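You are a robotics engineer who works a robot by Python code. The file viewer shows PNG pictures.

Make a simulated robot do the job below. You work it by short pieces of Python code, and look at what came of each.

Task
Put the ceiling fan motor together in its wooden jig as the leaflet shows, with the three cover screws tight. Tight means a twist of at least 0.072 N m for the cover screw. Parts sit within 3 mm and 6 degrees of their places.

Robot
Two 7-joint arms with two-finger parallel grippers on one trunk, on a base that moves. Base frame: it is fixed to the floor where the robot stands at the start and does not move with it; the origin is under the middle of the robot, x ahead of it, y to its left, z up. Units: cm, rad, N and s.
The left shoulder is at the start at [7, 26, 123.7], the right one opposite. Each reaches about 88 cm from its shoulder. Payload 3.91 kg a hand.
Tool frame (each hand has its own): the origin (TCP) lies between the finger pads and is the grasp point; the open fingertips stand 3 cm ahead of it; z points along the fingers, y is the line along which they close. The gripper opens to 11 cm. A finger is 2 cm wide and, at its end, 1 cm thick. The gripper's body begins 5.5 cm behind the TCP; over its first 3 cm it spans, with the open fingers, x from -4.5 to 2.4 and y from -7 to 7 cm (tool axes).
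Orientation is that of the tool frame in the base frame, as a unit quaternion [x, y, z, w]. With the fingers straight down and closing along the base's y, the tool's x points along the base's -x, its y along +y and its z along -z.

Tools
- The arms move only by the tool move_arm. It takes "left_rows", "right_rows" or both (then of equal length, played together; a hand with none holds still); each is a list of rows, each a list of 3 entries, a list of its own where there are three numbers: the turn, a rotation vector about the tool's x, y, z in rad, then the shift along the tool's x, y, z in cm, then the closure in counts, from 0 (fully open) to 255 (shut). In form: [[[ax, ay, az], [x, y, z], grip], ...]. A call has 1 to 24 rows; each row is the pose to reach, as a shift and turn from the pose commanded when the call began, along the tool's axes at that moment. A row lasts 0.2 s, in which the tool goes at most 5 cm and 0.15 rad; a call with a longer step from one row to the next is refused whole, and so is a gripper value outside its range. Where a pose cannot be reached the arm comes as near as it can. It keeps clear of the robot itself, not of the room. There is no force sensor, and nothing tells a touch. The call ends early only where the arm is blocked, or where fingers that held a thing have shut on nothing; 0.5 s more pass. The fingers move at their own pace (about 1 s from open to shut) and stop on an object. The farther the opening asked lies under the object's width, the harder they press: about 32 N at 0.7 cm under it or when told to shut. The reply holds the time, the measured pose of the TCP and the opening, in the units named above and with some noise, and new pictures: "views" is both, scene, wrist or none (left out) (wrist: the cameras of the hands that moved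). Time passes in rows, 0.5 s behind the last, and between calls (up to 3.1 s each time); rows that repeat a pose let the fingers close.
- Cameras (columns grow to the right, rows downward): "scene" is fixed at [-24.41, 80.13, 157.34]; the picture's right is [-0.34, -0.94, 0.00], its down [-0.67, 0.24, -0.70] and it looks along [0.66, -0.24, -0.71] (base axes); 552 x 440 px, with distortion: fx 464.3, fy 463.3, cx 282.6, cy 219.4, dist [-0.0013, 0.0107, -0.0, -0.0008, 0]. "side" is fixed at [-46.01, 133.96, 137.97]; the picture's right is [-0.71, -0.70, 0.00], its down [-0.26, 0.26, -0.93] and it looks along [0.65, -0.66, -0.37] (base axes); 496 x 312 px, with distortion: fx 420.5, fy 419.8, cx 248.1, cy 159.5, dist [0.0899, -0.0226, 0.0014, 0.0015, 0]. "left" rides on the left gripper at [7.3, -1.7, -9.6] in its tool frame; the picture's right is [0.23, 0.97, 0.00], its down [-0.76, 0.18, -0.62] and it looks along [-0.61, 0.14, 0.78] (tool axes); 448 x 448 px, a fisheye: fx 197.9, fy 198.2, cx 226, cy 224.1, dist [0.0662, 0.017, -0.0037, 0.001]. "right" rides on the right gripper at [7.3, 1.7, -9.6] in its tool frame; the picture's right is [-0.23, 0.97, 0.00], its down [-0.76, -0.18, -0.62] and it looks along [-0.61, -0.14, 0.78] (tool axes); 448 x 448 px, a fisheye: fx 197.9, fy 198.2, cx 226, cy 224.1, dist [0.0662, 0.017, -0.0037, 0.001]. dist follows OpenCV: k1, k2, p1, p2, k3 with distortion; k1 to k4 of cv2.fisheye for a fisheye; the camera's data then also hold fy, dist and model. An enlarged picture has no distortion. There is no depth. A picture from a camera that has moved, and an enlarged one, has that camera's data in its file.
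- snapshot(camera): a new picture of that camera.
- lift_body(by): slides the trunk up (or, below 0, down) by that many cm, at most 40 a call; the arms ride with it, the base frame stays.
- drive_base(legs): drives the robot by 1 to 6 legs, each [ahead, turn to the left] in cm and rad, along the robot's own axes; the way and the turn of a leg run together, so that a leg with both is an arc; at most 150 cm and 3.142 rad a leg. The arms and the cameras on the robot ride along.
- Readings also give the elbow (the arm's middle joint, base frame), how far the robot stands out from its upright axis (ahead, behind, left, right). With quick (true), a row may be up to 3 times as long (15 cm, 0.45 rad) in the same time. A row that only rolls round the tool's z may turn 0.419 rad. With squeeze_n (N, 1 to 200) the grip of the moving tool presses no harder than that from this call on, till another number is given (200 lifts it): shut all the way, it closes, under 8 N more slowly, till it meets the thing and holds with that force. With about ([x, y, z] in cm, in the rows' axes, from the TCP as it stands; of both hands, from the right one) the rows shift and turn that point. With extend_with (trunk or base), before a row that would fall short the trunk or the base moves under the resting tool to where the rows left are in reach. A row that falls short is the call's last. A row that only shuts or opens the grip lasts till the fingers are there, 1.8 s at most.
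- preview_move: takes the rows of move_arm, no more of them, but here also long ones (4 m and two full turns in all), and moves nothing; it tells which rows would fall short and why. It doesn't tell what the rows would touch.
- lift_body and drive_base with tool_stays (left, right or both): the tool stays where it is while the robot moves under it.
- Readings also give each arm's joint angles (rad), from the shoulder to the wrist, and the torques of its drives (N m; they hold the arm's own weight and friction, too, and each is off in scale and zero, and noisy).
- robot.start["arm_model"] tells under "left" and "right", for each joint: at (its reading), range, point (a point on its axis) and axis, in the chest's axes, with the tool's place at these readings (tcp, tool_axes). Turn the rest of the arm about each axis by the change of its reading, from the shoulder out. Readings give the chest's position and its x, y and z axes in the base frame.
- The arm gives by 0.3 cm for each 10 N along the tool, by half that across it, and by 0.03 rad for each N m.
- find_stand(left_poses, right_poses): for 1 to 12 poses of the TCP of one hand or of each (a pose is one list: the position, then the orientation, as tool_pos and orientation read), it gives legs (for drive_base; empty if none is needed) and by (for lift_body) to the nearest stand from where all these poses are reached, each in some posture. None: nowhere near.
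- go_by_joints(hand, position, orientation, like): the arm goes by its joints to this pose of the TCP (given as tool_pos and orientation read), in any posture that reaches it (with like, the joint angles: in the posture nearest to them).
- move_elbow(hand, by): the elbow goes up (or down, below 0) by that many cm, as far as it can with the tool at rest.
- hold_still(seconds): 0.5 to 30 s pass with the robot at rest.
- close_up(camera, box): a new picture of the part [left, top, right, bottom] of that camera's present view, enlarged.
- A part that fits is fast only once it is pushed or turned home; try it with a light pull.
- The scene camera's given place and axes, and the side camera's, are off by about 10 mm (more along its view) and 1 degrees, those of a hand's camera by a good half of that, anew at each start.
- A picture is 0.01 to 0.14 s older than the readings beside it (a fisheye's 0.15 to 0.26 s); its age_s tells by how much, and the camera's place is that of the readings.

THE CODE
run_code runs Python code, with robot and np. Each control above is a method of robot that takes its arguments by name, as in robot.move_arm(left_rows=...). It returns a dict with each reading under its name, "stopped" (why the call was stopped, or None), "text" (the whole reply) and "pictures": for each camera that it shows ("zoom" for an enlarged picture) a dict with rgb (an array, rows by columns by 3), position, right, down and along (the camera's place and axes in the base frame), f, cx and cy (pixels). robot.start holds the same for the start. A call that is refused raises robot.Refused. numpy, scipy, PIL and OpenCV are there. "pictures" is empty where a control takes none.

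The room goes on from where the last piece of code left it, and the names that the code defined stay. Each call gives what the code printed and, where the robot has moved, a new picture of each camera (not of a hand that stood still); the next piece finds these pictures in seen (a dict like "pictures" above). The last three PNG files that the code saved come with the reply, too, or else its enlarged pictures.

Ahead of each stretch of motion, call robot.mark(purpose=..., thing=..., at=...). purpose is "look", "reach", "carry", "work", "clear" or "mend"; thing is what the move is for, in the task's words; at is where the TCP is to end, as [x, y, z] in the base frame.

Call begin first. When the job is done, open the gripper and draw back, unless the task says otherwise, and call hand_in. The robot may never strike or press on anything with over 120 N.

Request:
begin()

```text
The code runs in /workdir/runs/start0.
clock: 0.0
left_tool_pos: [35.89, 54.58, 107.65]
left_orientation: [-0.001, 1.0, -0.001, 0.0]
left_opening: 11.03
left_joint angles: [-0.192, 2.244, -0.127, 2.091, -0.935, 0.391, 2.244]
left_joint torques: [8.73, 14.49, 5.14, -3.09, 0.02, -0.03, 0.12]
left_elbow: [14.23, 56.03, 145.99]
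right_tool_pos: [31.18, 5.41, 110.44]
right_orientation: [0.0, 1.0, -0.001, 0.0]
right_opening: 11.02
right_joint angles: [1.944, -0.133, -1.412, 2.103, -1.457, 0.361, -2.424]
right_joint torques: [15.3, 4.16, 9.12, -1.14, -0.03, -0.06, 0.03]
right_elbow: [41.46, -18.03, 137.68]
trunk travel left (down, up): [-74.7, 19.3]
robot x, y, heading: [0.04, 0.24, 0.004]
stands out: [49.5, 28.4, 65.7, 32.3]
chest position: [0.08, 1.51, 123.72]
chest axes: [[1.0, 0.0, -0.0001], [0.0, 0.9999, -0.0126], [0.0001, 0.0126, 0.9999]]
at 0 s; pictures: scene, right, left, side
```

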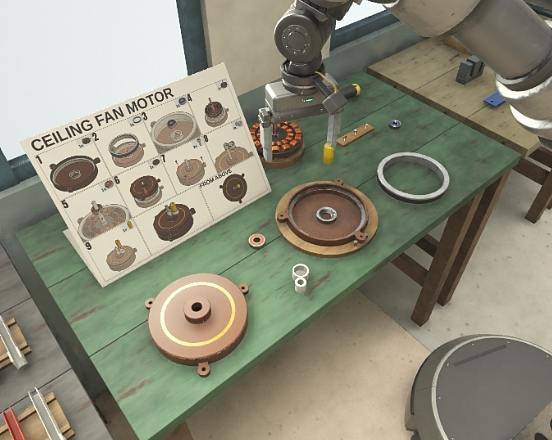

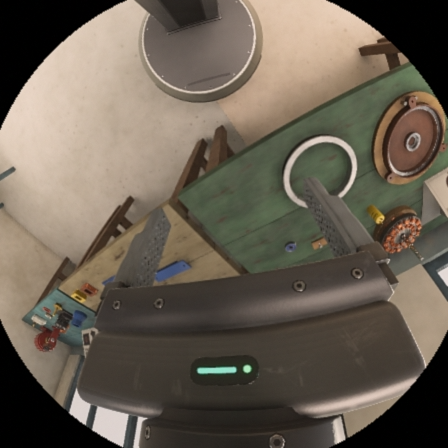

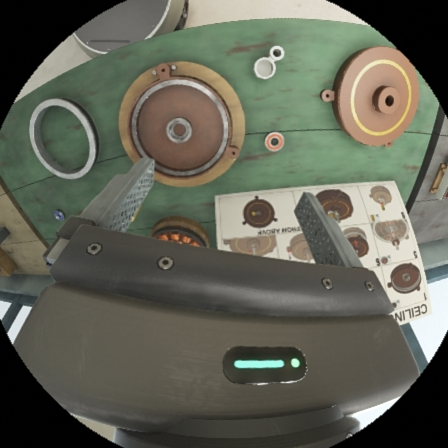

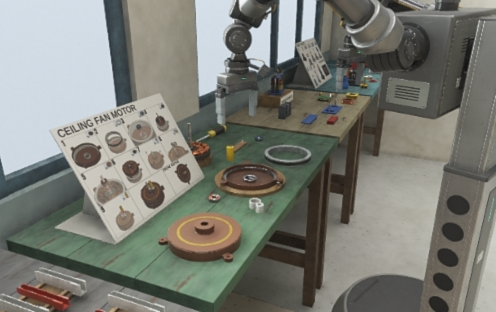

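```python
from PIL import Image
import cv2
print(robot.start.keys())
def zoom(cam,box,name=None):
    r=robot.close_up(camera=cam,box=box)
    p=r['pictures']['zoom']
    if name: Image.fromarray(p['rgb']).save(name)
    return p
p=zoom('scene',[20,60,280,290],'a.png')
print(p['rgb'].shape,{k:v for k,v in p.items() if k!='rgb'})
p=zoom('scene',[30,120,160,220],'b.png')
p=zoom('scene',[135,80,255,180],'c.png')
```

```text
dict_keys(['stopped', 'text', 'clock', 'left_tool_pos', 'left_orientation', 'left_opening', 'left_joint angles', 'left_joint torques', 'left_elbow', 'right_tool_pos', 'right_orientation', 'right_opening', 'right_joint angles', 'right_joint torques', 'right_elbow', 'trunk travel left (down, up)', 'robot x, y, heading', 'stands out', 'chest position', 'chest axes', 'pictures', 'arm_model'])
(443, 552, 3) {'position': array([-24.41,  80.13, 157.34]), 'right': array([-0.3428, -0.9394,  0.    ]), 'down': array([-0.6691,  0.2442, -0.7019]), 'along': array([ 0.6594, -0.2406, -0.7122]), 'f': 892.0, 'cx': 530.1, 'cy': 306.9, 'age_s': 0.066}
at 0 s; pictures: a.png, b.png, c.png
```

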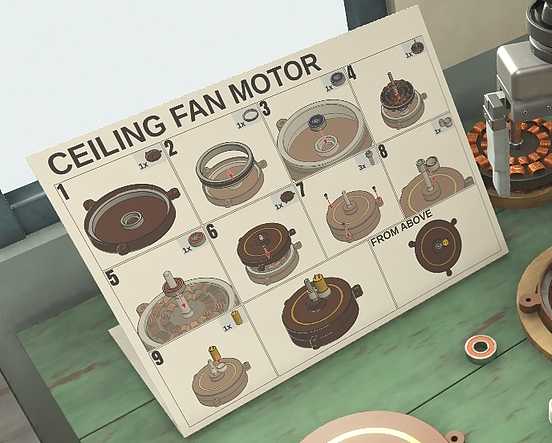

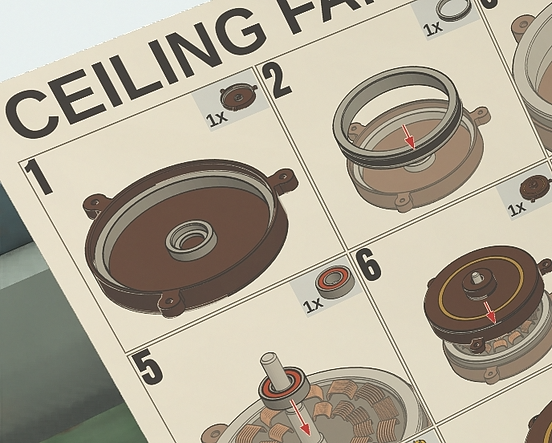

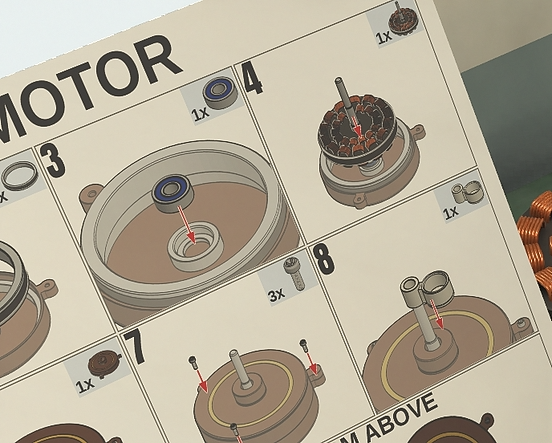

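```python
p=zoom('scene',[70,180,170,280],'a.png')
p=zoom('scene',[135,160,225,250],'b.png')
p=zoom('scene',[190,130,275,215],'c.png')
```

```text
at 0 s; pictures: a.png, b.png, c.png
```

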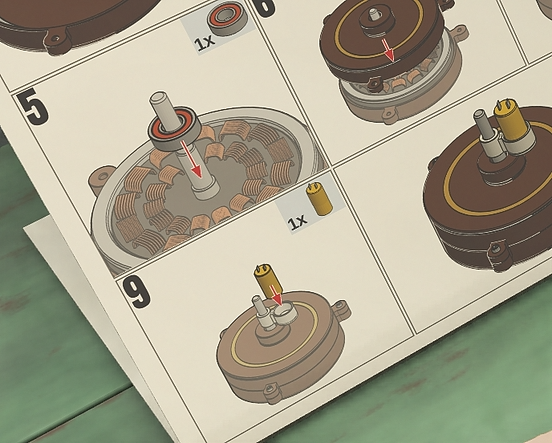

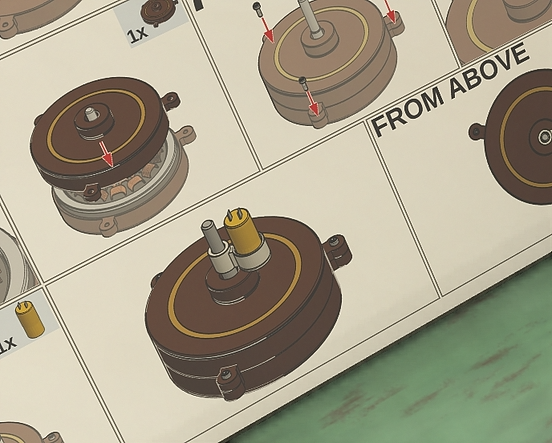

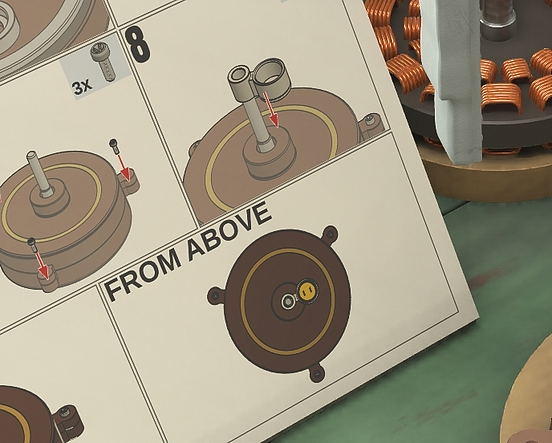

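```python
p=zoom('scene',[235,100,345,190],'a.png')
p=zoom('scene',[315,100,415,180],'b.png')
p=zoom('scene',[270,170,385,265],'c.png')
```

```text
at 0 s; pictures: a.png, b.png, c.png
```

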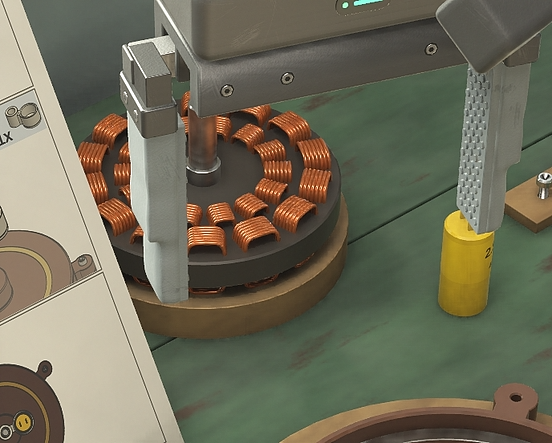

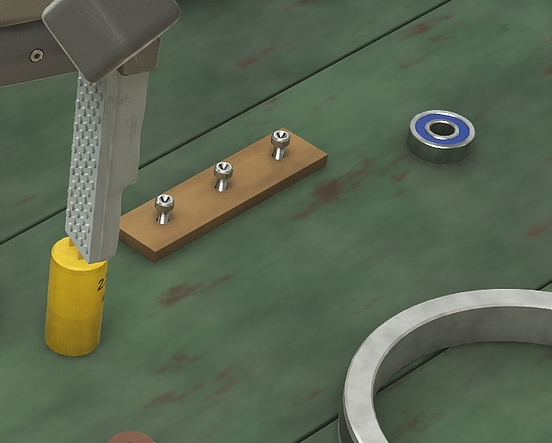

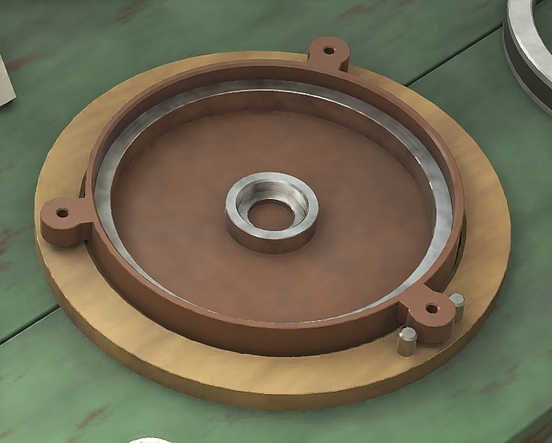

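```python
p=zoom('scene',[135,265,265,385],'a.png')
p=zoom('scene',[240,225,330,300],'b.png')
p=zoom('scene',[365,140,460,215],'c.png')
```

```text
at 0 s; pictures: a.png, b.png, c.png
```

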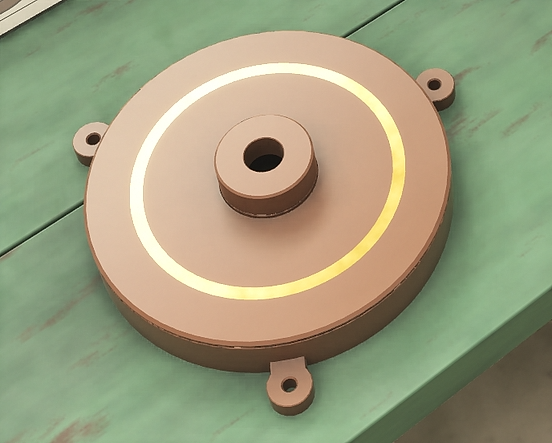

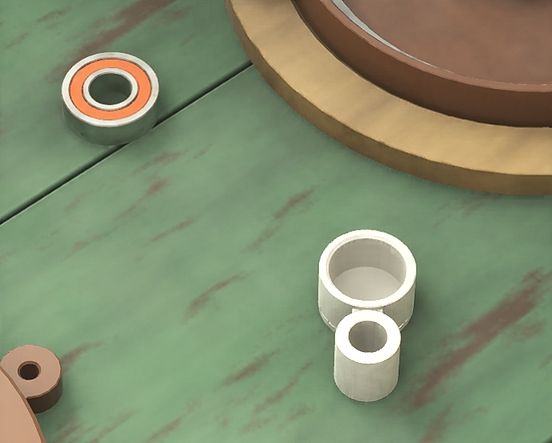

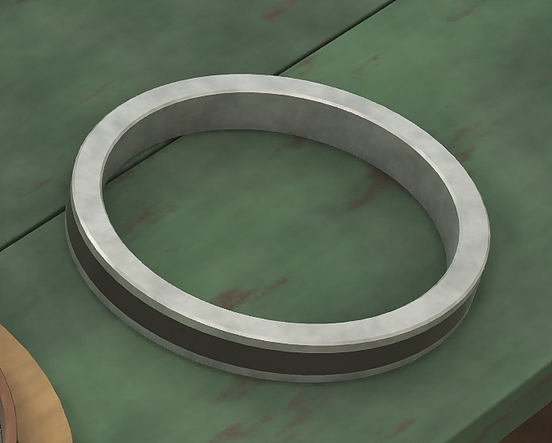

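```python
p=zoom('side',[160,100,330,220],'a.png')
p=zoom('side',[180,115,260,175],'b.png')
p=zoom('side',[140,150,300,275],'c.png')
```

```text
at 0 s; pictures: a.png, b.png, c.png
```

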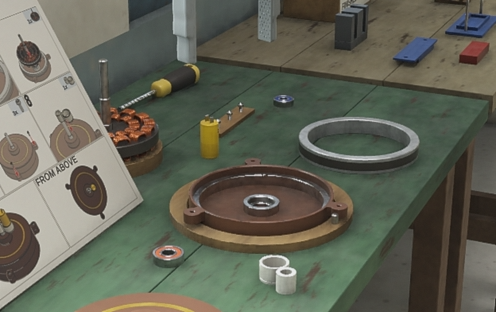

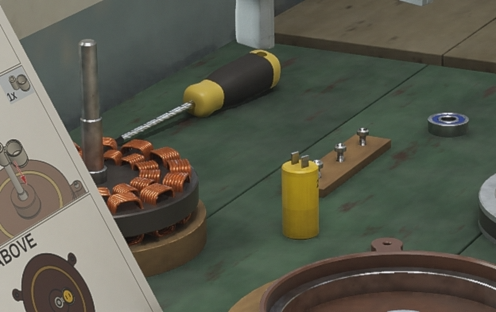

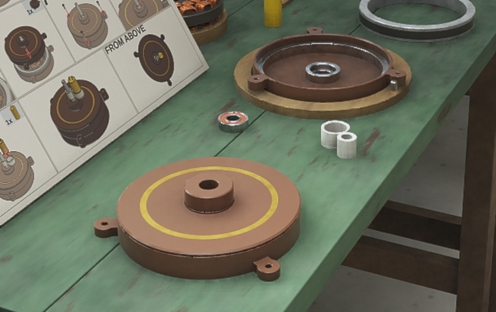

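```python
p=zoom('left',[110,50,260,200],'a.png');print({k:v for k,v in p.items() if k!='rgb'},p['rgb'].shape)
p=zoom('left',[240,30,430,170],'b.png');print({k:v for k,v in p.items() if k!='rgb'},p['rgb'].shape)
p=zoom('right',[270,120,440,290],'c.png');print({k:v for k,v in p.items() if k!='rgb'},p['rgb'].shape)
for c,pp in robot.start['pictures'].items(): print(c,{k:v for k,v in pp.items() if k!='rgb'})
print(robot.start['arm_model'])
```

```text
{'position': array([ 28.74,  52.79, 117.14]), 'right': array([-2.266e-01,  9.740e-01, -9.000e-04]), 'down': array([0.761 , 0.1775, 0.6239]), 'along': array([ 0.6078,  0.1407, -0.7815]), 'f': 400.5, 'cx': 346.1, 'cy': 497.0, 'age_s': 0.197} (448, 448, 3)
{'position': array([ 28.74,  52.79, 117.14]), 'right': array([-2.266e-01,  9.740e-01, -9.000e-04]), 'down': array([0.761 , 0.1775, 0.6239]), 'along': array([ 0.6078,  0.1407, -0.7815]), 'f': 216.2, 'cx': -15.8, 'cy': 463.4, 'age_s': 0.197} (448, 448, 3)
{'position': array([ 23.86,   7.03, 120.11]), 'right': array([ 0.2274,  0.9738, -0.0011]), 'down': array([ 0.761, -0.177,  0.624]), 'along': array([ 0.6075, -0.1427, -0.7814]), 'f': 295.9, 'cx': -67.0, 'cy': 274.8, 'age_s': 0.198} (448, 448, 3)
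scene {'position': array([-24.41,  80.13, 157.34]), 'right': array([-0.3428, -0.9394,  0.    ]), 'down': array([-0.6691,  0.2442, -0.7019]), 'along': array([ 0.6594, -0.2406, -0.7122]), 'f': 464.3, 'cx': 282.6, 'cy': 219.4, 'fy': 463.3, 'dist': array([-0.0013,  0.0107, -0.    , -0.0008,  0.    ]), 'model': 'radial', 'age_s': 0.066}
right {'position': array([ 23.86,   7.03, 120.11]), 'right': array([ 0.2274,  0.9738, -0.0011]), 'down': array([ 0.761, -0.177,  0.624]), 'along': array([ 0.6075, -0.1427, -0.7814]), 'f': 197.9, 'cx': 226.0, 'cy': 224.1, 'fy': 198.2, 'dist': array([ 0.0662,  0.017 , -0.0037,  0.001 ]), 'model': 'fisheye', 'age_s': 0.198}
left {'position': array([ 28.74,  52.79, 117.14]), 'right': array([-2.266e-01,  9.740e-01, -9.000e-04]), 'down': array([0.761 , 0.1775, 0.6239]), 'along': array([ 0.6078,  0.1407, -0.7815]), 'f': 197.9, 'cx': 226.0, 'cy': 224.1, 'fy': 198.2, 'dist': array([ 0.0662,  0.017 , -0.0037,  0.001 ]), 'model': 'fisheye', 'age_s': 0.197}
side {'position': array([-46.01, 133.96, 137.97]), 'right': array([-0.7115, -0.7027,  0.    ]), 'down': array([-0.2614,  0.2647, -0.9282]), 'along': array([ 0.6522, -0.6604, -0.372 ]), 'f': 420.5, 'cx': 248.1, 'cy': 159.5, 'fy': 419.8, 'dist': array([ 0.0899, -0.0226,  0.0014,  0.0015,  0.    ]), 'model': 'radial', 'age_s': 0.082}
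{'left': {'at': [-0.19146, 2.24484, -0.12793, 2.09056, -0.93497, 0.39043, 2.24484], 'range': [[-1.15192, 2.96706], [-0.40143, 2.56563], [-2.56563, 2.56563], [0.03491, 2.51327], [-1.46608, 1.46608], [-2.00713, 2.00713], [-3.00197, 3.00197]], 'point': [[6.99, 17.22, 0.09], [6.99, 24.45, 0.18], [8.34, 33.24, 7.24], [14.45, 53.98, 22.85], [34.1, 48.95, 11.16], [35.94, 51.43, 4.05], [35.94, 51.57, -1.45]], 'axis': [[0.0, -0.9999, -0.0126], [0.9817, 0.0024, -0.1902], [-0.1187, -0.7735, -0.6225], [-0.2726, 0.6283, -0.7287], [-0.5773, -0.7127, -0.3985], [-0.7811, 0.6242, 0.0154], [-0.0002, -0.0249, 0.9997]], 'slides': [False, False, False, False, False, False, False], 'tcp': [35.95, 51.91, -14.95], 'tool_axes': [[-1.0, 0.0003, -0.0002], [0.0003, 0.9997, 0.0249], [0.0002, 0.0249, -0.9997]]}, 'right': {'at': [1.94412, -0.13265, -1.41249, 2.1026, -1.45683, 0.36198, -2.42444], 'range': [[-1.15192, 2.96706], [-0.40143, 2.56563], [-2.56563, 2.56563], [0.03491, 2.51327], [-1.46608, 1.46608], [-2.00713, 2.00713], [-3.00197, 3.00197]], 'point': [[6.99, -20.34, -0.39], [6.99, -27.57, -0.48], [17.47, -26.12, 3.64], [41.36, -19.71, 13.61], [29.1, 0.22, 12.71], [31.18, 2.2, 5.51], [31.18, 2.33, 0.01]], 'axis': [[0.0, -0.9999, -0.0126], [0.3647, 0.0117, -0.9311], [0.9229, 0.1278, 0.3631], [-0.3407, -0.1679, 0.925], [0.7046, 0.6058, 0.3695], [-0.6571, 0.7536, 0.0177], [0.0008, 0.0242, -0.9997]], 'slides': [False, False, False, False, False, False, False], 'tcp': [31.19, 2.66, -13.49], 'tool_axes': [[-1.0, 0.0002, -0.0008], [0.0002, 0.9997, 0.0242], [0.0008, 0.0242, -0.9997]]}}
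at 0 s; pictures: a.png, b.png, c.png
```

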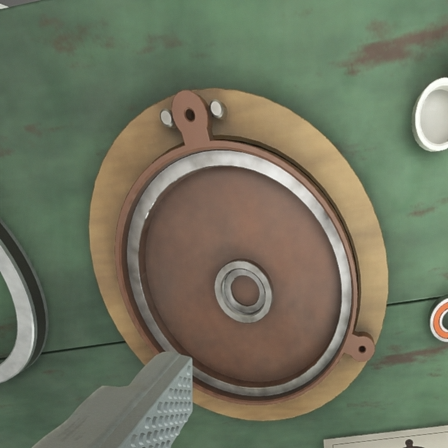

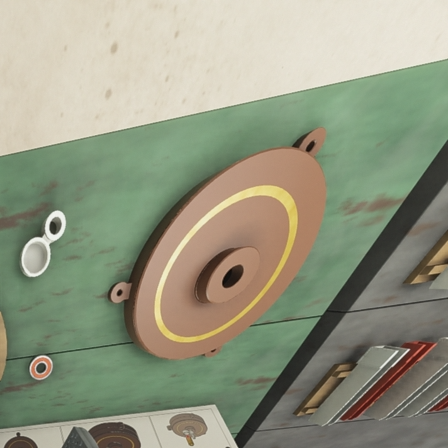

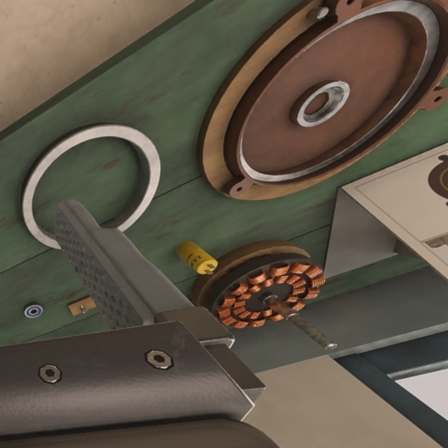

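```python
src=r'''
import numpy as np, cv2, pickle
from PIL import Image, ImageDraw
from scipy.spatial.transform import Rotation as Rot
from scipy.optimize import least_squares
np.set_printoptions(precision=3,suppress=True,linewidth=160)
def camR(p): 
    R=np.array([p['right'],p['down'],p['along']],float).T
    u,s,vt=np.linalg.svd(R); return u@vt
def pix2n(p,uv):
    uv=np.atleast_2d(np.array(uv,float))
    K=np.array([[p['f'],0,p['cx']],[0,p.get('fy',p['f']),p['cy']],[0,0,1.]])
    m=p.get('model')
    if m=='fisheye':
        xd=np.c_[(uv[:,0]-K[0,2])/K[0,0],(uv[:,1]-K[1,2])/K[1,1]]
        td=np.linalg.norm(xd,axis=1); t=td.copy(); k=p['dist']
        for i in range(30): t=t-(t*(1+k[0]*t**2+k[1]*t**4+k[2]*t**6+k[3]*t**8)-td)/(1+3*k[0]*t**2+5*k[1]*t**4+7*k[2]*t**6+9*k[3]*t**8)
        d=np.c_[xd/np.maximum(td,1e-9)[:,None]*np.sin(t)[:,None],np.cos(t)]
        return d
    if m=='radial':
        n=cv2.undistortPoints(uv.reshape(-1,1,2),K,np.array(p['dist'])).reshape(-1,2)
    else: n=np.c_[(uv[:,0]-K[0,2])/K[0,0],(uv[:,1]-K[1,2])/K[1,1]]
    d=np.c_[n,np.ones(len(n))]; return d/np.linalg.norm(d,axis=1)[:,None]
def n2pix(p,X):
    X=np.atleast_2d(X); m=p.get('model'); fx=p['f']; fy=p.get('fy',fx)
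    if m=='fisheye':
        r=np.hypot(X[:,0],X[:,1]); t=np.arctan2(r,X[:,2]); k=p['dist']
        td=t*(1+k[0]*t**2+k[1]*t**4+k[2]*t**6+k[3]*t**8); s=td/np.maximum(r,1e-9)
        return np.c_[fx*X[:,0]*s+p['cx'],fy*X[:,1]*s+p['cy']]
    x=X[:,0]/X[:,2]; y=X[:,1]/X[:,2]
    if m=='radial':
        k1,k2,p1,p2,k3=p['dist']; r2=x*x+y*y; s=1+k1*r2+k2*r2**2+k3*r2**3
        x,y=x*s+2*p1*x*y+p2*(r2+2*x*x), y*s+p1*(r2+2*y*y)+2*p2*x*y
    return np.c_[fx*x+p['cx'],fy*y+p['cy']]
'''
open('/workdir/lib.py','w').write(src); exec(src)
PICS=[]
CORR={c:np.zeros(6) for c in ['scene','side','left','right']}  # rotvec(cam frame), shift(cam frame)
LAST=dict(robot.start)
def reg(p,cam,r=None):
    p=dict(p); p['cam']=cam; p['id']=len(PICS)
    if r is not None:
        p['read']={k:v for k,v in r.items() if k not in('pictures','text','arm_model')}
    PICS.append(p); return p
def pose(p,corr=None):
    c=(CORR if corr is None else corr)[p['cam']]
    R=camR(p); return R@Rot.from_rotvec(c[:3]).as_matrix(), np.array(p['position'],float)+R@c[3:]
def proj(p,X,corr=None):
    R,t=pose(p,corr); return n2pix(p,(np.atleast_2d(X)-t)@R)
def ray(p,uv):
    R,t=pose(p); return t,pix2n(p,uv)@R.T
def onz(p,uv,z):
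    t,d=ray(p,uv); return t+d*((z-t[2])/d[:,2])[:,None]
def tri(obs):
    A=np.zeros((3,3));b=np.zeros(3)
    for p,uv in obs:
        t,d=ray(p,uv); d=d[0]; M=np.eye(3)-np.outer(d,d); A+=M; b+=M@t
    X=np.linalg.solve(A,b)
    return X,[float(np.linalg.norm(np.cross(X-ray(p,uv)[0],ray(p,uv)[1][0]))) for p,uv in obs]
def zoom(cam,box,name=None):
    r=robot.close_up(camera=cam,box=[float(x) for x in box])
    p=reg(r['pictures']['zoom'],cam,r)
    if name: Image.fromarray(p['rgb']).save(name)
    return p
def snap(cam,name=None):
    r=robot.snapshot(camera=cam)
    p=reg(r['pictures'][cam],cam,r)
    if name: Image.fromarray(p['rgb']).save(name)
    return p
S0={c:reg(pp,c,robot.start) for c,pp in robot.start['pictures'].items()}
r=robot.close_up(camera='left',box=[100,100,200,200]); print(r['text']); print(r.keys())
for nm,o in dict(seat=[('scene',(326,213)),('side',(249,178)),('left',(179,130)),('right',(414,141))],
  blue=[('scene',(395,123)),('side',(258,138)),('left',(58,214)),('right',(291,246))],
  orange=[('scene',(257,240)),('side',(214,196.5)),('left',(275,142))],
  boss=[('scene',(197,307)),('side',(204,224)),('left',(390,101))]).items():
    print(nm,tri([(S0[c],uv) for c,uv in o]))
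```

```text
3.36 times; it has an f, cx and cy of its own
dict_keys(['stopped', 'text', '3.36 times; it has an f, cx and cy of its own', 'pictures'])
seat (array([38.713, 46.821, 84.139]), [2.4231624236786002, 1.2841391202857306, 1.6713654481447282, 0.4404644978646924])
blue (array([64.004, 15.548, 83.732]), [2.9621246908735253, 1.3953575301503394, 2.039749237984795, 0.4546533502381177])
orange (array([36.852, 63.257, 84.16 ]), [1.969435139779811, 1.1641176358092467, 1.5227003831213466])
boss (array([22.946, 78.521, 87.267]), [1.7042655879436739, 1.076314363106551, 1.3821319568182306])
at 0 s; pictures: 020_zoom.png
```

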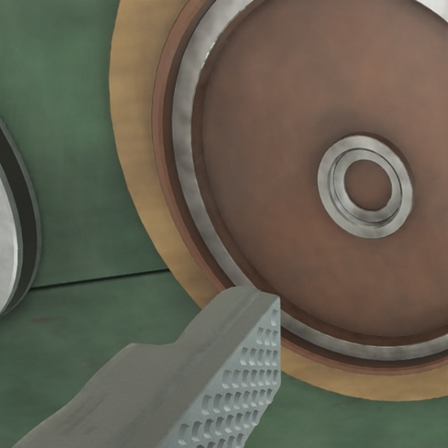

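```python
Z={}
Z['s_h']=zoom('scene',[270,170,385,265])
Z['s_c']=zoom('scene',[135,265,265,385])
Z['s_o']=zoom('scene',[240,225,330,300])
Z['s_b']=zoom('scene',[315,100,415,180])
Z['s_r']=zoom('scene',[365,140,460,215])
Z['s_st']=zoom('scene',[235,100,345,190])
Z['d_st']=zoom('side',[180,115,260,175])
Z['l_h']=zoom('left',[110,50,260,200])
Z['l_c']=zoom('left',[240,30,430,170])
Z['r_all']=zoom('right',[270,120,440,290])
Z['d_h']=zoom('side',[205,160,290,215],'a.png')
Z['d_c']=zoom('side',[155,205,245,268],'b.png')
Z['d_r']=zoom('side',[235,120,318,172],'c.png')
```

```text
at 0 s; pictures: a.png, b.png, c.png
```

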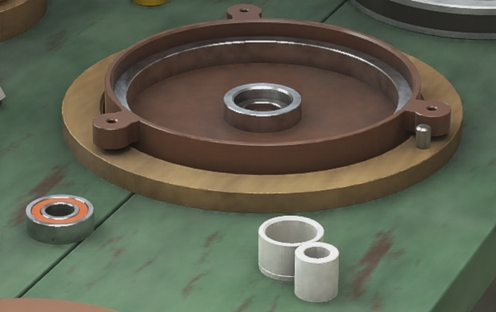

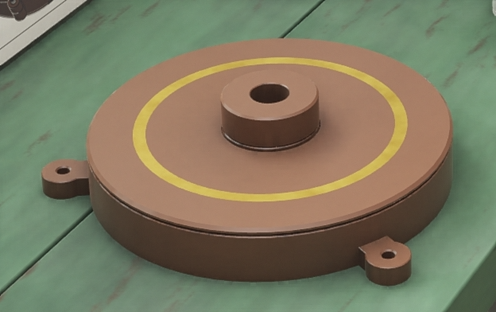

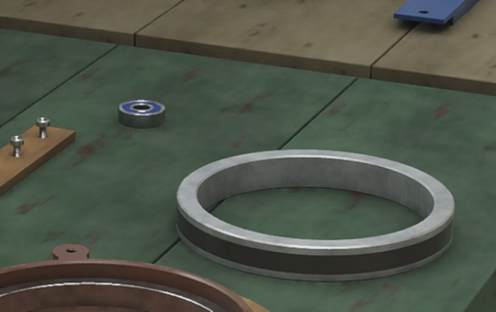

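```python
Z['d_lg']=zoom('side',[200,80,283,132],'a.png')
Z['d_rg']=zoom('side',[305,45,388,97],'b.png')
Z['s_lg']=zoom('scene',[252,98,344,171],'c.png')
```

```text
at 0 s; pictures: a.png, b.png, c.png
```

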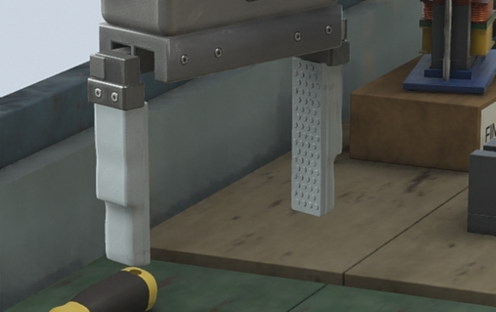

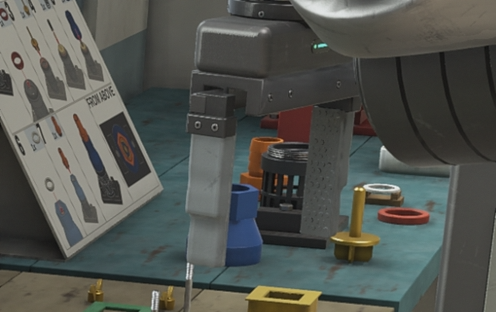

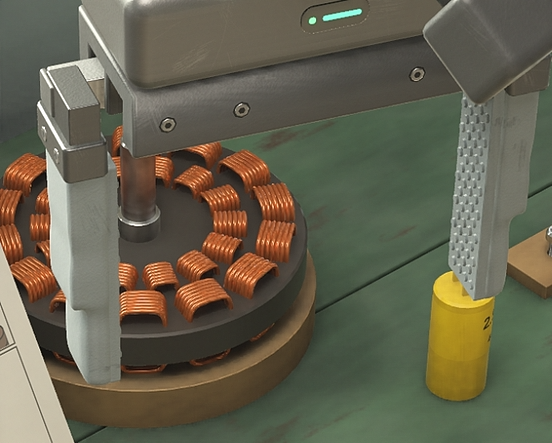

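```python
Z['r_h']=zoom('right',[370,85,448,190],'a.png')
Z['r_st']=zoom('right',[355,190,435,270],'b.png')
Z['r_b']=zoom('right',[265,200,340,275],'c.png')
```

```text
at 0 s; pictures: a.png, b.png, c.png
```

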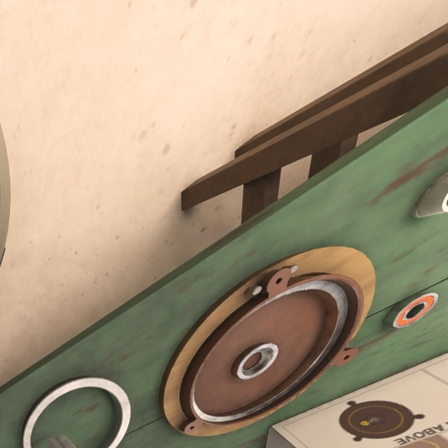

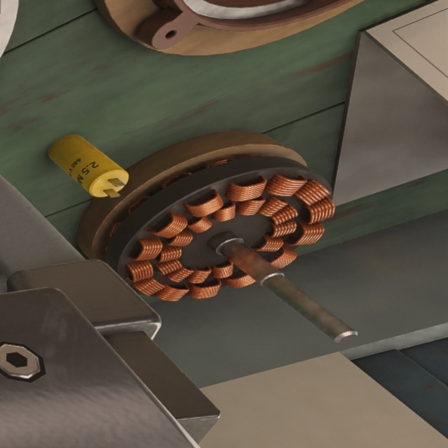

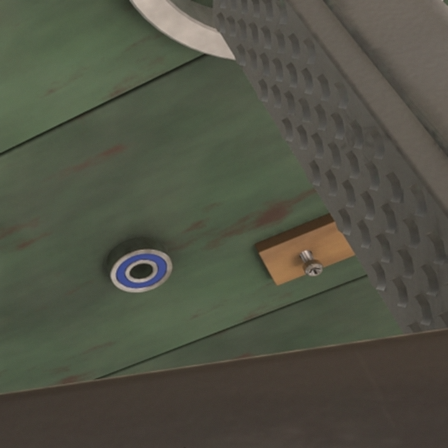

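```python
OBS={
'hA':[('s_h',(431,308)),('l_h',(190,114)),('d_h',(432,108)),('r_h',(279,282))],
'hB':[('s_h',(62,213)),('l_h',(362,349)),('d_h',(111,121)),('r_h',(348,356)),('r_all',(436,99))],
'hC':[('s_h',(329,51)),('d_h',(244,10)),('r_st',(170,34)),('s_st',(515,397))],
'seat':[('s_h',(272,202)),('l_h',(243,292)),('d_h',(262,97)),('r_all',(323,103))],
'c1':[('s_c',(94,139)),('d_c',(63,170))],
'c2':[('s_c',(436,85)),('l_c',(119,293))],
'c3':[('s_c',(290,386)),('d_c',(388,255)),('l_c',(311,146))],
'boss':[('s_c',(263,155)),('d_c',(269,93)),('l_c',(233,277))],
'orange':[('s_o',(110,88)),('d_h',(59,209)),('l_c',(41,368)),('r_h',(416,310))],
'clipL':[('s_o',(367,268)),('d_h',(291,230)),('l_c',(36,257))],
'clipS':[('s_o',(367,335)),('d_h',(317,252)),('l_c',(55,225))],
'blue':[('s_b',(441,128)),('d_r',(141,106)),('r_b',(141,270))],
'sc1':[('s_b',(164,199)),('d_st',(318,163))],
'sc2':[('s_b',(224,166)),('d_r',(17,139))],
'sc3':[('s_b',(281,135)),('d_r',(43,120)),('r_b',(314,270))],
'shaft':[('d_st',(87,43)),('r_st',(346,337))],
'cap':[('d_st',(300,166)),('r_st',(109,183))],
}
def toolT(r,h): return Rot.from_quat(r[h+'_orientation']).as_matrix(), np.array(r[h+'_tool_pos'],float)
w=0.9
FO=[('d_lg',(291,208),'left',(-w,-5.5,3)),('d_lg',(321,215),'left',(w,-5.5,3)),('d_lg',(150,264),'left',(w,5.5,3)),
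('s_lg',(448,266),'left',(-w,-5.5,3)),('s_lg',(474,298),'left',(w,-5.5,3)),('s_lg',(121,380),'left',(w,5.5,3)),
('d_rg',(225,264),'right',(w,5.5,3)),('d_rg',(300,232),'right',(-w,-5.5,3)),('d_rg',(329,238),'right',(w,-5.5,3)),
('l_h',(192,358),'left',(w,-5.5,3)),('l_h',(193,413),'left',(-w,-5.5,3))]
cams=['scene','side','left','right']; names=list(OBS)
X0=np.array([tri([(Z[k],uv) for k,uv in OBS[n]])[0] for n in names])
def res(v,verbose=False):
    corr={c:v[6*i:6*i+6] for i,c in enumerate(cams)}; X=dict(zip(names,v[24:].reshape(-1,3))); out=[]
    for n in names:
        for k,uv in OBS[n]:
            e=proj(Z[k],X[n],corr)[0]-uv; out+=list(e/1.5)
            if verbose: print(n,k,e)
    for k,uv,h,pt in FO:
        R,t=toolT(robot.start,h); e=proj(Z[k],t+R@pt,corr)[0]-uv; out+=list(e/4)
        if verbose: print(h,k,e)
    for c in cams:
        s=1 if c in('scene','side') else .6
        out+=list(corr[c][:3]/(0.0175*s))+list(corr[c][3:]/(np.array([1,1,1.5])*s))
    for a,b in [('hA','hB'),('hA','hC'),('c1','c2'),('c1','c3'),('sc1','sc2'),('sc2','sc3')]: out.append((X[a][2]-X[b][2])/0.02)
    out.append((X['blue'][2]-X['orange'][2])/0.15)
    return np.array(out)
s=least_squares(res,np.r_[np.zeros(24),X0.ravel()],loss='soft_l1')
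res(s.x,True)
for i,c in enumerate(cams): CORR[c]=s.x[6*i:6*i+6]; print(c,np.degrees(CORR[c][:3]),CORR[c][3:])
PT=dict(zip(names,s.x[24:].reshape(-1,3)))
for n in PT: print(n,PT[n])
```

```text
hA s_h [ 0.16  -0.123]
hA l_h [-0.396  0.167]
hA d_h [-0.787  0.502]
hA r_h [-0.445 -1.843]
hB s_h [ 0.011 -0.408]
hB l_h [ 0.356 -0.317]
hB d_h [ 0.222 -0.15 ]
hB r_h [-1.403  1.1  ]
hB r_all [ 1.668 -0.38 ]
hC s_h [-0.365 -0.997]
hC d_h [-0.258  0.779]
hC r_st [-0.082 -0.588]
hC s_st [0.537 0.116]
seat s_h [0.018 0.811]
seat l_h [-0.215  0.648]
seat d_h [ 0.482 -0.063]
seat r_all [0.613 1.403]
c1 s_c [ 0.055 -0.025]
c1 d_c [-0.034  0.08 ]
c2 s_c [-0.181 -0.424]
c2 l_c [ 0.066 -0.771]
c3 s_c [-0.358 -0.22 ]
c3 d_c [0.632 0.264]
c3 l_c [-0.011  0.287]
boss s_c [ 0.138 -0.037]
boss d_c [-0.21   0.022]
boss l_c [ 0.018 -0.209]
orange s_o [-0.359  0.09 ]
orange d_h [ 0.459 -0.233]
orange l_c [ 0.43  -0.372]
orange r_h [-0.31   0.449]
clipL s_o [ 0.069 -0.065]
clipL d_h [-0.014  0.086]
clipL l_c [0.199 0.025]
clipS s_o [0.526 0.513]
clipS d_h [-0.557 -0.49 ]
clipS l_c [0.485 0.631]
blue s_b [ 0.065 -0.399]
blue d_r [0.545 1.029]
blue r_b [0.319 0.352]
sc1 s_b [0.417 0.489]
sc1 d_st [-0.901 -0.63 ]
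sc2 s_b [-0.275  0.193]
sc2 d_r [ 0.29  -0.895]
sc3 s_b [-0.441 -0.097]
sc3 d_r [0.073 0.007]
sc3 r_b [-0.395 -0.368]
shaft d_st [-0.013 -0.034]
shaft r_st [-0.007 -0.032]
cap d_st [0.072 0.106]
cap r_st [0.047 0.123]
left d_lg [0.692 0.484]
left d_lg [-2.572  0.764]
left d_lg [ 0.081 -1.774]
left s_lg [-0.422 -0.564]
left s_lg [-2.284  2.333]
left s_lg [ 1.907 -0.196]
right d_rg [0.041 0.027]
right d_rg [ 1.259 -0.094]
right d_rg [-1.116 -1.607]
left l_h [-0.401  1.663]
left l_h [-0.921 -3.173]
scene [-1.312 -0.05  -0.442] [0.369 0.674 0.84 ]
side [ 0.209  0.246 -0.406] [0.092 0.231 0.276]
left [-0.724  0.182 -0.169] [-0.138  0.515  0.214]
right [ 0.264 -0.206  0.107] [-0.024 -0.38  -0.429]
hA [28.997 43.251 84.848]
hB [39.869 56.619 84.845]
hC [45.949 40.486 84.848]
seat [38.248 46.767 83.677]
c1 [28.548 86.34  82.994]
c2 [25.982 69.225 82.993]
c3 [12.46  80.056 82.995]
boss [22.359 78.602 86.611]
orange [36.478 63.269 83.203]
clipL [25.502 57.829 84.059]
clipS [22.843 58.853 84.255]
blue [63.784 15.655 83.189]
sc1 [62.02  31.41  83.985]
sc2 [63.467 27.646 83.985]
sc3 [64.848 23.954 83.986]
shaft [64.893 49.447 96.107]
cap [56.167 38.554 87.025]
at 0 s; pictures: none, as the robot has not moved
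```

```python
def circ(c,n=120,a0=0,a1=360):
    a=np.radians(np.linspace(a0,a1,n,endpoint=False)); return np.c_[c[0]+c[3]*np.cos(a),c[1]+c[3]*np.sin(a),np.full(n,c[2])]
def overlay(p,circles=(),pts=(),name='a.png',sc=2,crop=None,n=72):
    im=Image.fromarray(p['rgb']); im=im.resize((int(im.width*sc),int(im.height*sc)),Image.BICUBIC); d=ImageDraw.Draw(im)
    cols=['red','cyan','yellow','lime','magenta','blue','white','orange']
    for i,c in enumerate(circles):
        P=circ(c,n) if np.ndim(c)==1 else c
        for u,v in (proj(p,P)+.5)*sc-.5: d.ellipse([u-1,v-1,u+1,v+1],fill=cols[i%8])
    for i,X in enumerate(pts):
        u,v=(proj(p,X)[0]+.5)*sc-.5; d.line([u-5,v,u+5,v],fill=cols[i%8]); d.line([u,v-5,u,v+5],fill=cols[i%8])
    if crop is not None: im=im.crop([int(x*sc) for x in crop])
    im.save(name)
def rad(p,uv,z,c): return np.linalg.norm(onz(p,uv,z)[:,:2]-c[:2],axis=1)
def zcyl(p,uv,c,r,far=False):
    t,D=ray(p,uv); out=[]
    for d in D:
        o=t[:2]-c[:2]; a=d[:2]@d[:2]; b=2*o@d[:2]; cc=o@o-r*r; q=np.sqrt(max(b*b-4*a*cc,0)); s=(-b+(q if far else -q))/2/a; out.append(t[2]+s*d[2])
    return np.array(out)
def fitc(obs,c0,fixz=None):
    def f(v):
        o=[]
        for p,uv in obs: o+=list(rad(p,uv,v[2] if fixz is None else fixz,v)-v[3])
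        if fixz is not None: o.append(v[2]-fixz)
        return o
    s=least_squares(f,c0,loss='soft_l1',f_scale=0.03); return s.x,np.std(s.fun)
H=(PT['hA']+PT['hB']+PT['hC'])/3; C=(PT['c1']+PT['c2']+PT['c3'])/3
for n in ['hA','hB','hC']: d=PT[n]-H; print(n,np.hypot(*d[:2]),np.degrees(np.arctan2(d[1],d[0])))
for n in ['c1','c2','c3']: d=PT[n]-C; print(n,np.hypot(*d[:2]),np.degrees(np.arctan2(d[1],d[0])))
print(H,C)
ri=fitc([(Z['s_r'],[(103,178),(459,240),(240,92),(320,324)]),(Z['d_r'],[(196,195),(434,202),(305,155),(325,240)])],[42,23,84.5,7]);print('ring in',ri)
ro=fitc([(Z['s_r'],[(72,175),(490,245),(240,74),(320,352)]),(Z['d_r'],[(177,196),(454,205),(305,150),(325,254)])],[42,23,84.5,8]);print('ring out',ro)
print('ring bottom',zcyl(Z['s_r'],[(320,381)],ro[0],ro[0][3]),zcyl(Z['s_r'],[(240,129)],ri[0],ri[0][3],True),zcyl(Z['d_r'],[(325,282)],ro[0],ro[0][3]))
print('orange',rad(Z['s_o'],[(62,90),(159,90),(89,88),(132,88)],83.2,PT['orange']),zcyl(Z['s_o'],[(113,146)],PT['orange'],1.72))
print('blue',rad(Z['s_b'],[(410,126),(475,130),(428,128),(455,129)],83.2,PT['blue']),zcyl(Z['s_b'],[(438,164)],PT['blue'],1.6))
print('seat',rad(Z['s_h'],[(226,202),(318,203),(236,201),(308,202)],83.68,PT['seat']),zcyl(Z['s_h'],[(270,254)],PT['seat'],2.15))
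print('rim',rad(Z['s_h'],[(86,190),(466,200),(270,330),(280,60),(93,190),(458,200),(270,322),(280,66)],84.85,H))
print('boss',rad(Z['s_c'],[(215,158),(312,155),(243,155),(283,155)],86.6,PT['boss']),zcyl(Z['s_c'],[(270,217)],PT['boss'],2.4),zcyl(Z['d_c'],[(272,150)],PT['boss'],2.4))
print('clipL',rad(Z['s_o'],[(319,268),(416,268),(329,268),(406,268)],84.06,PT['clipL']),zcyl(Z['d_h'],[(286,281)],PT['clipL'],1.6))
print('clipS',rad(Z['s_o'],[(335,335),(400,335),(348,335),(387,335)],84.25,PT['clipS']),zcyl(Z['s_o'],[(366,402)],PT['clipS'],1.08))
print('cap',rad(Z['d_st'],[(281,167),(319,167)],87.0,PT['cap']),zcyl(Z['d_st'],[(301,239)],PT['cap'],1.2))
print('shaft',rad(Z['d_st'],[(79,43),(96,43)],96.1,PT['shaft']),zcyl(Z['d_st'],[(92,121),(95,171),(96,183)],PT['shaft'],.75))
```

```text
hA 9.92486782825484 -159.13929957591316
hB 9.96268144228809 80.77472421136848
hC 9.930903644309685 -39.37130492952722
c1 9.975025623314997 51.439052987181924
c2 10.00566621689897 -68.59260859470407
c3 9.985599781310897 171.27094108009626
[38.271 46.786 84.847] [22.33  78.54  82.994]
ring in (array([42.737, 22.837, 84.372,  7.123]), np.float64(0.07321634544975195))
ring out (array([42.615, 22.923, 84.33 ,  8.39 ]), np.float64(0.24595458819962138))
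ring bottom [82.672] [82.285] [82.34]
orange [1.677 1.743 0.728 0.787] [82.081]
blue [1.507 1.634 0.651 0.67 ] [82.178]
seat [2.151 2.151 1.683 1.689] [82.472]
rim [8.697 8.873 8.882 8.651 8.374 8.506 8.421 8.214]
boss [2.266 2.315 0.957 0.94 ] [84.97] [84.938]
clipL [1.581 1.61  1.252 1.281] [82.099]
clipS [1.045 1.045 0.627 0.627] [82.092]
cap [1.297 1.291] [82.171]
shaft [0.525 0.589] [90.947 87.417 86.557]
at 0 s; pictures: none, as the robot has not moved
```

```python
from scipy.ndimage import map_coordinates, gaussian_filter
def edges(p,c,w=4,n=120,a0=0,a1=360,pol=0,thr=3,chan=None,P=None):
    if P is None:
        P=circ(c,n,a0,a1); cen=np.array(c[:3])
        rd=(P-cen); T=np.c_[-rd[:,1],rd[:,0],0*rd[:,0]]
    else: P,T,rd=P
    uv=proj(p,P); tg=proj(p,P+T*1e-3)-uv; tg/=np.linalg.norm(tg,axis=1)[:,None]
    nr=np.c_[tg[:,1],-tg[:,0]]; o=proj(p,P+rd*1e-3)-uv; nr*=np.sign((nr*o).sum(1))[:,None]
    if 'g' not in p: p['g']=gaussian_filter(p['rgb'].astype(float),(0.8,0.8,0))
    g=p['g']; s=np.arange(-w-1,w+1.01,0.25); out=[]
    Hh,Ww=g.shape[:2]
    for q,nn,tt in zip(uv,nr,tg):
        if not(w+2<q[0]<Ww-w-2 and w+2<q[1]<Hh-w-2): continue
        pr=0
        for k in(-1,0,1):
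            xy=q+s[:,None]*nn+k*tt
            pr=pr+np.stack([map_coordinates(g[...,ch],[xy[:,1],xy[:,0]],order=1) for ch in range(3)],1)/3
        d=(pr[8:]-pr[:-8])/2; ss=s[4:-4]
        if chan is not None: m=d@np.array(chan)*(pol or 1)
        elif pol: m=d.mean(1)*pol
        else: m=np.linalg.norm(d,axis=1)/1.73
        i=np.argmax(m)
        if m[i]<thr or i==0 or i==len(m)-1: continue
        lo,hi=max(i-4,0),min(i+5,len(m)); ww=np.maximum(m[lo:hi]-0.6*m[i],0)
        out.append(q+nn*(ss[lo:hi]@ww/ww.sum()))
    return np.array(out).reshape(-1,2)
def efit(ps,c0,ws=(6,3,2),fixz=None,**k):
    c=np.array(c0,float)
    for w in ws:
        obs=[(p,edges(p,c,w,**k)) for p in ps]; obs=[o for o in obs if len(o[1])]
        c,sd=fitc(obs,c,fixz)
    return c,[(len(o[1]),round(float(np.median(np.abs(rad(o[0],o[1],c[2],c)-c[3]))),3)) for o in obs]
Z['l_r']=zoom('left',[20,90,110,190])
ri=efit([Z['s_r'],Z['d_r'],Z['r_all'],Z['l_r']],ri[0],pol=1);print(ri)
ro=efit([Z['s_r'],Z['d_r'],Z['r_all'],Z['l_r']],np.r_[ri[0][:3],8.3],pol=-1);print(ro)
c=ri[0]
overlay(Z['s_r'],[ri[0],ro[0],[c[0],c[1],82.15,8.4],[c[0],c[1],82.15,7.1]],name='a.png')
overlay(Z['s_h'],[[*H[:2],84.85,8.85],[*H[:2],84.85,8.45],[*H[:2],83.75,8.45],[*H[:2],83.75,7.6],[*H[:2],83.68,2.15],[*H[:2],83.68,1.65]],name='b.png')
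overlay(Z['l_h'],[[*H[:2],84.85,8.85],[*H[:2],84.85,8.45],[*H[:2],83.75,8.45],[*H[:2],83.75,7.6],[*H[:2],83.68,2.15],[*H[:2],83.68,1.65]],name='c.png')
```

```text
(array([42.904, 22.762, 84.264,  7.072]), [(100, 0.055), (120, 0.041), (103, 0.036), (120, 0.022)])
(array([42.91 , 22.743, 84.246,  8.308]), [(106, 0.035), (120, 0.048), (104, 0.057), (120, 0.034)])
at 0 s; pictures: a.png, b.png, c.png
```

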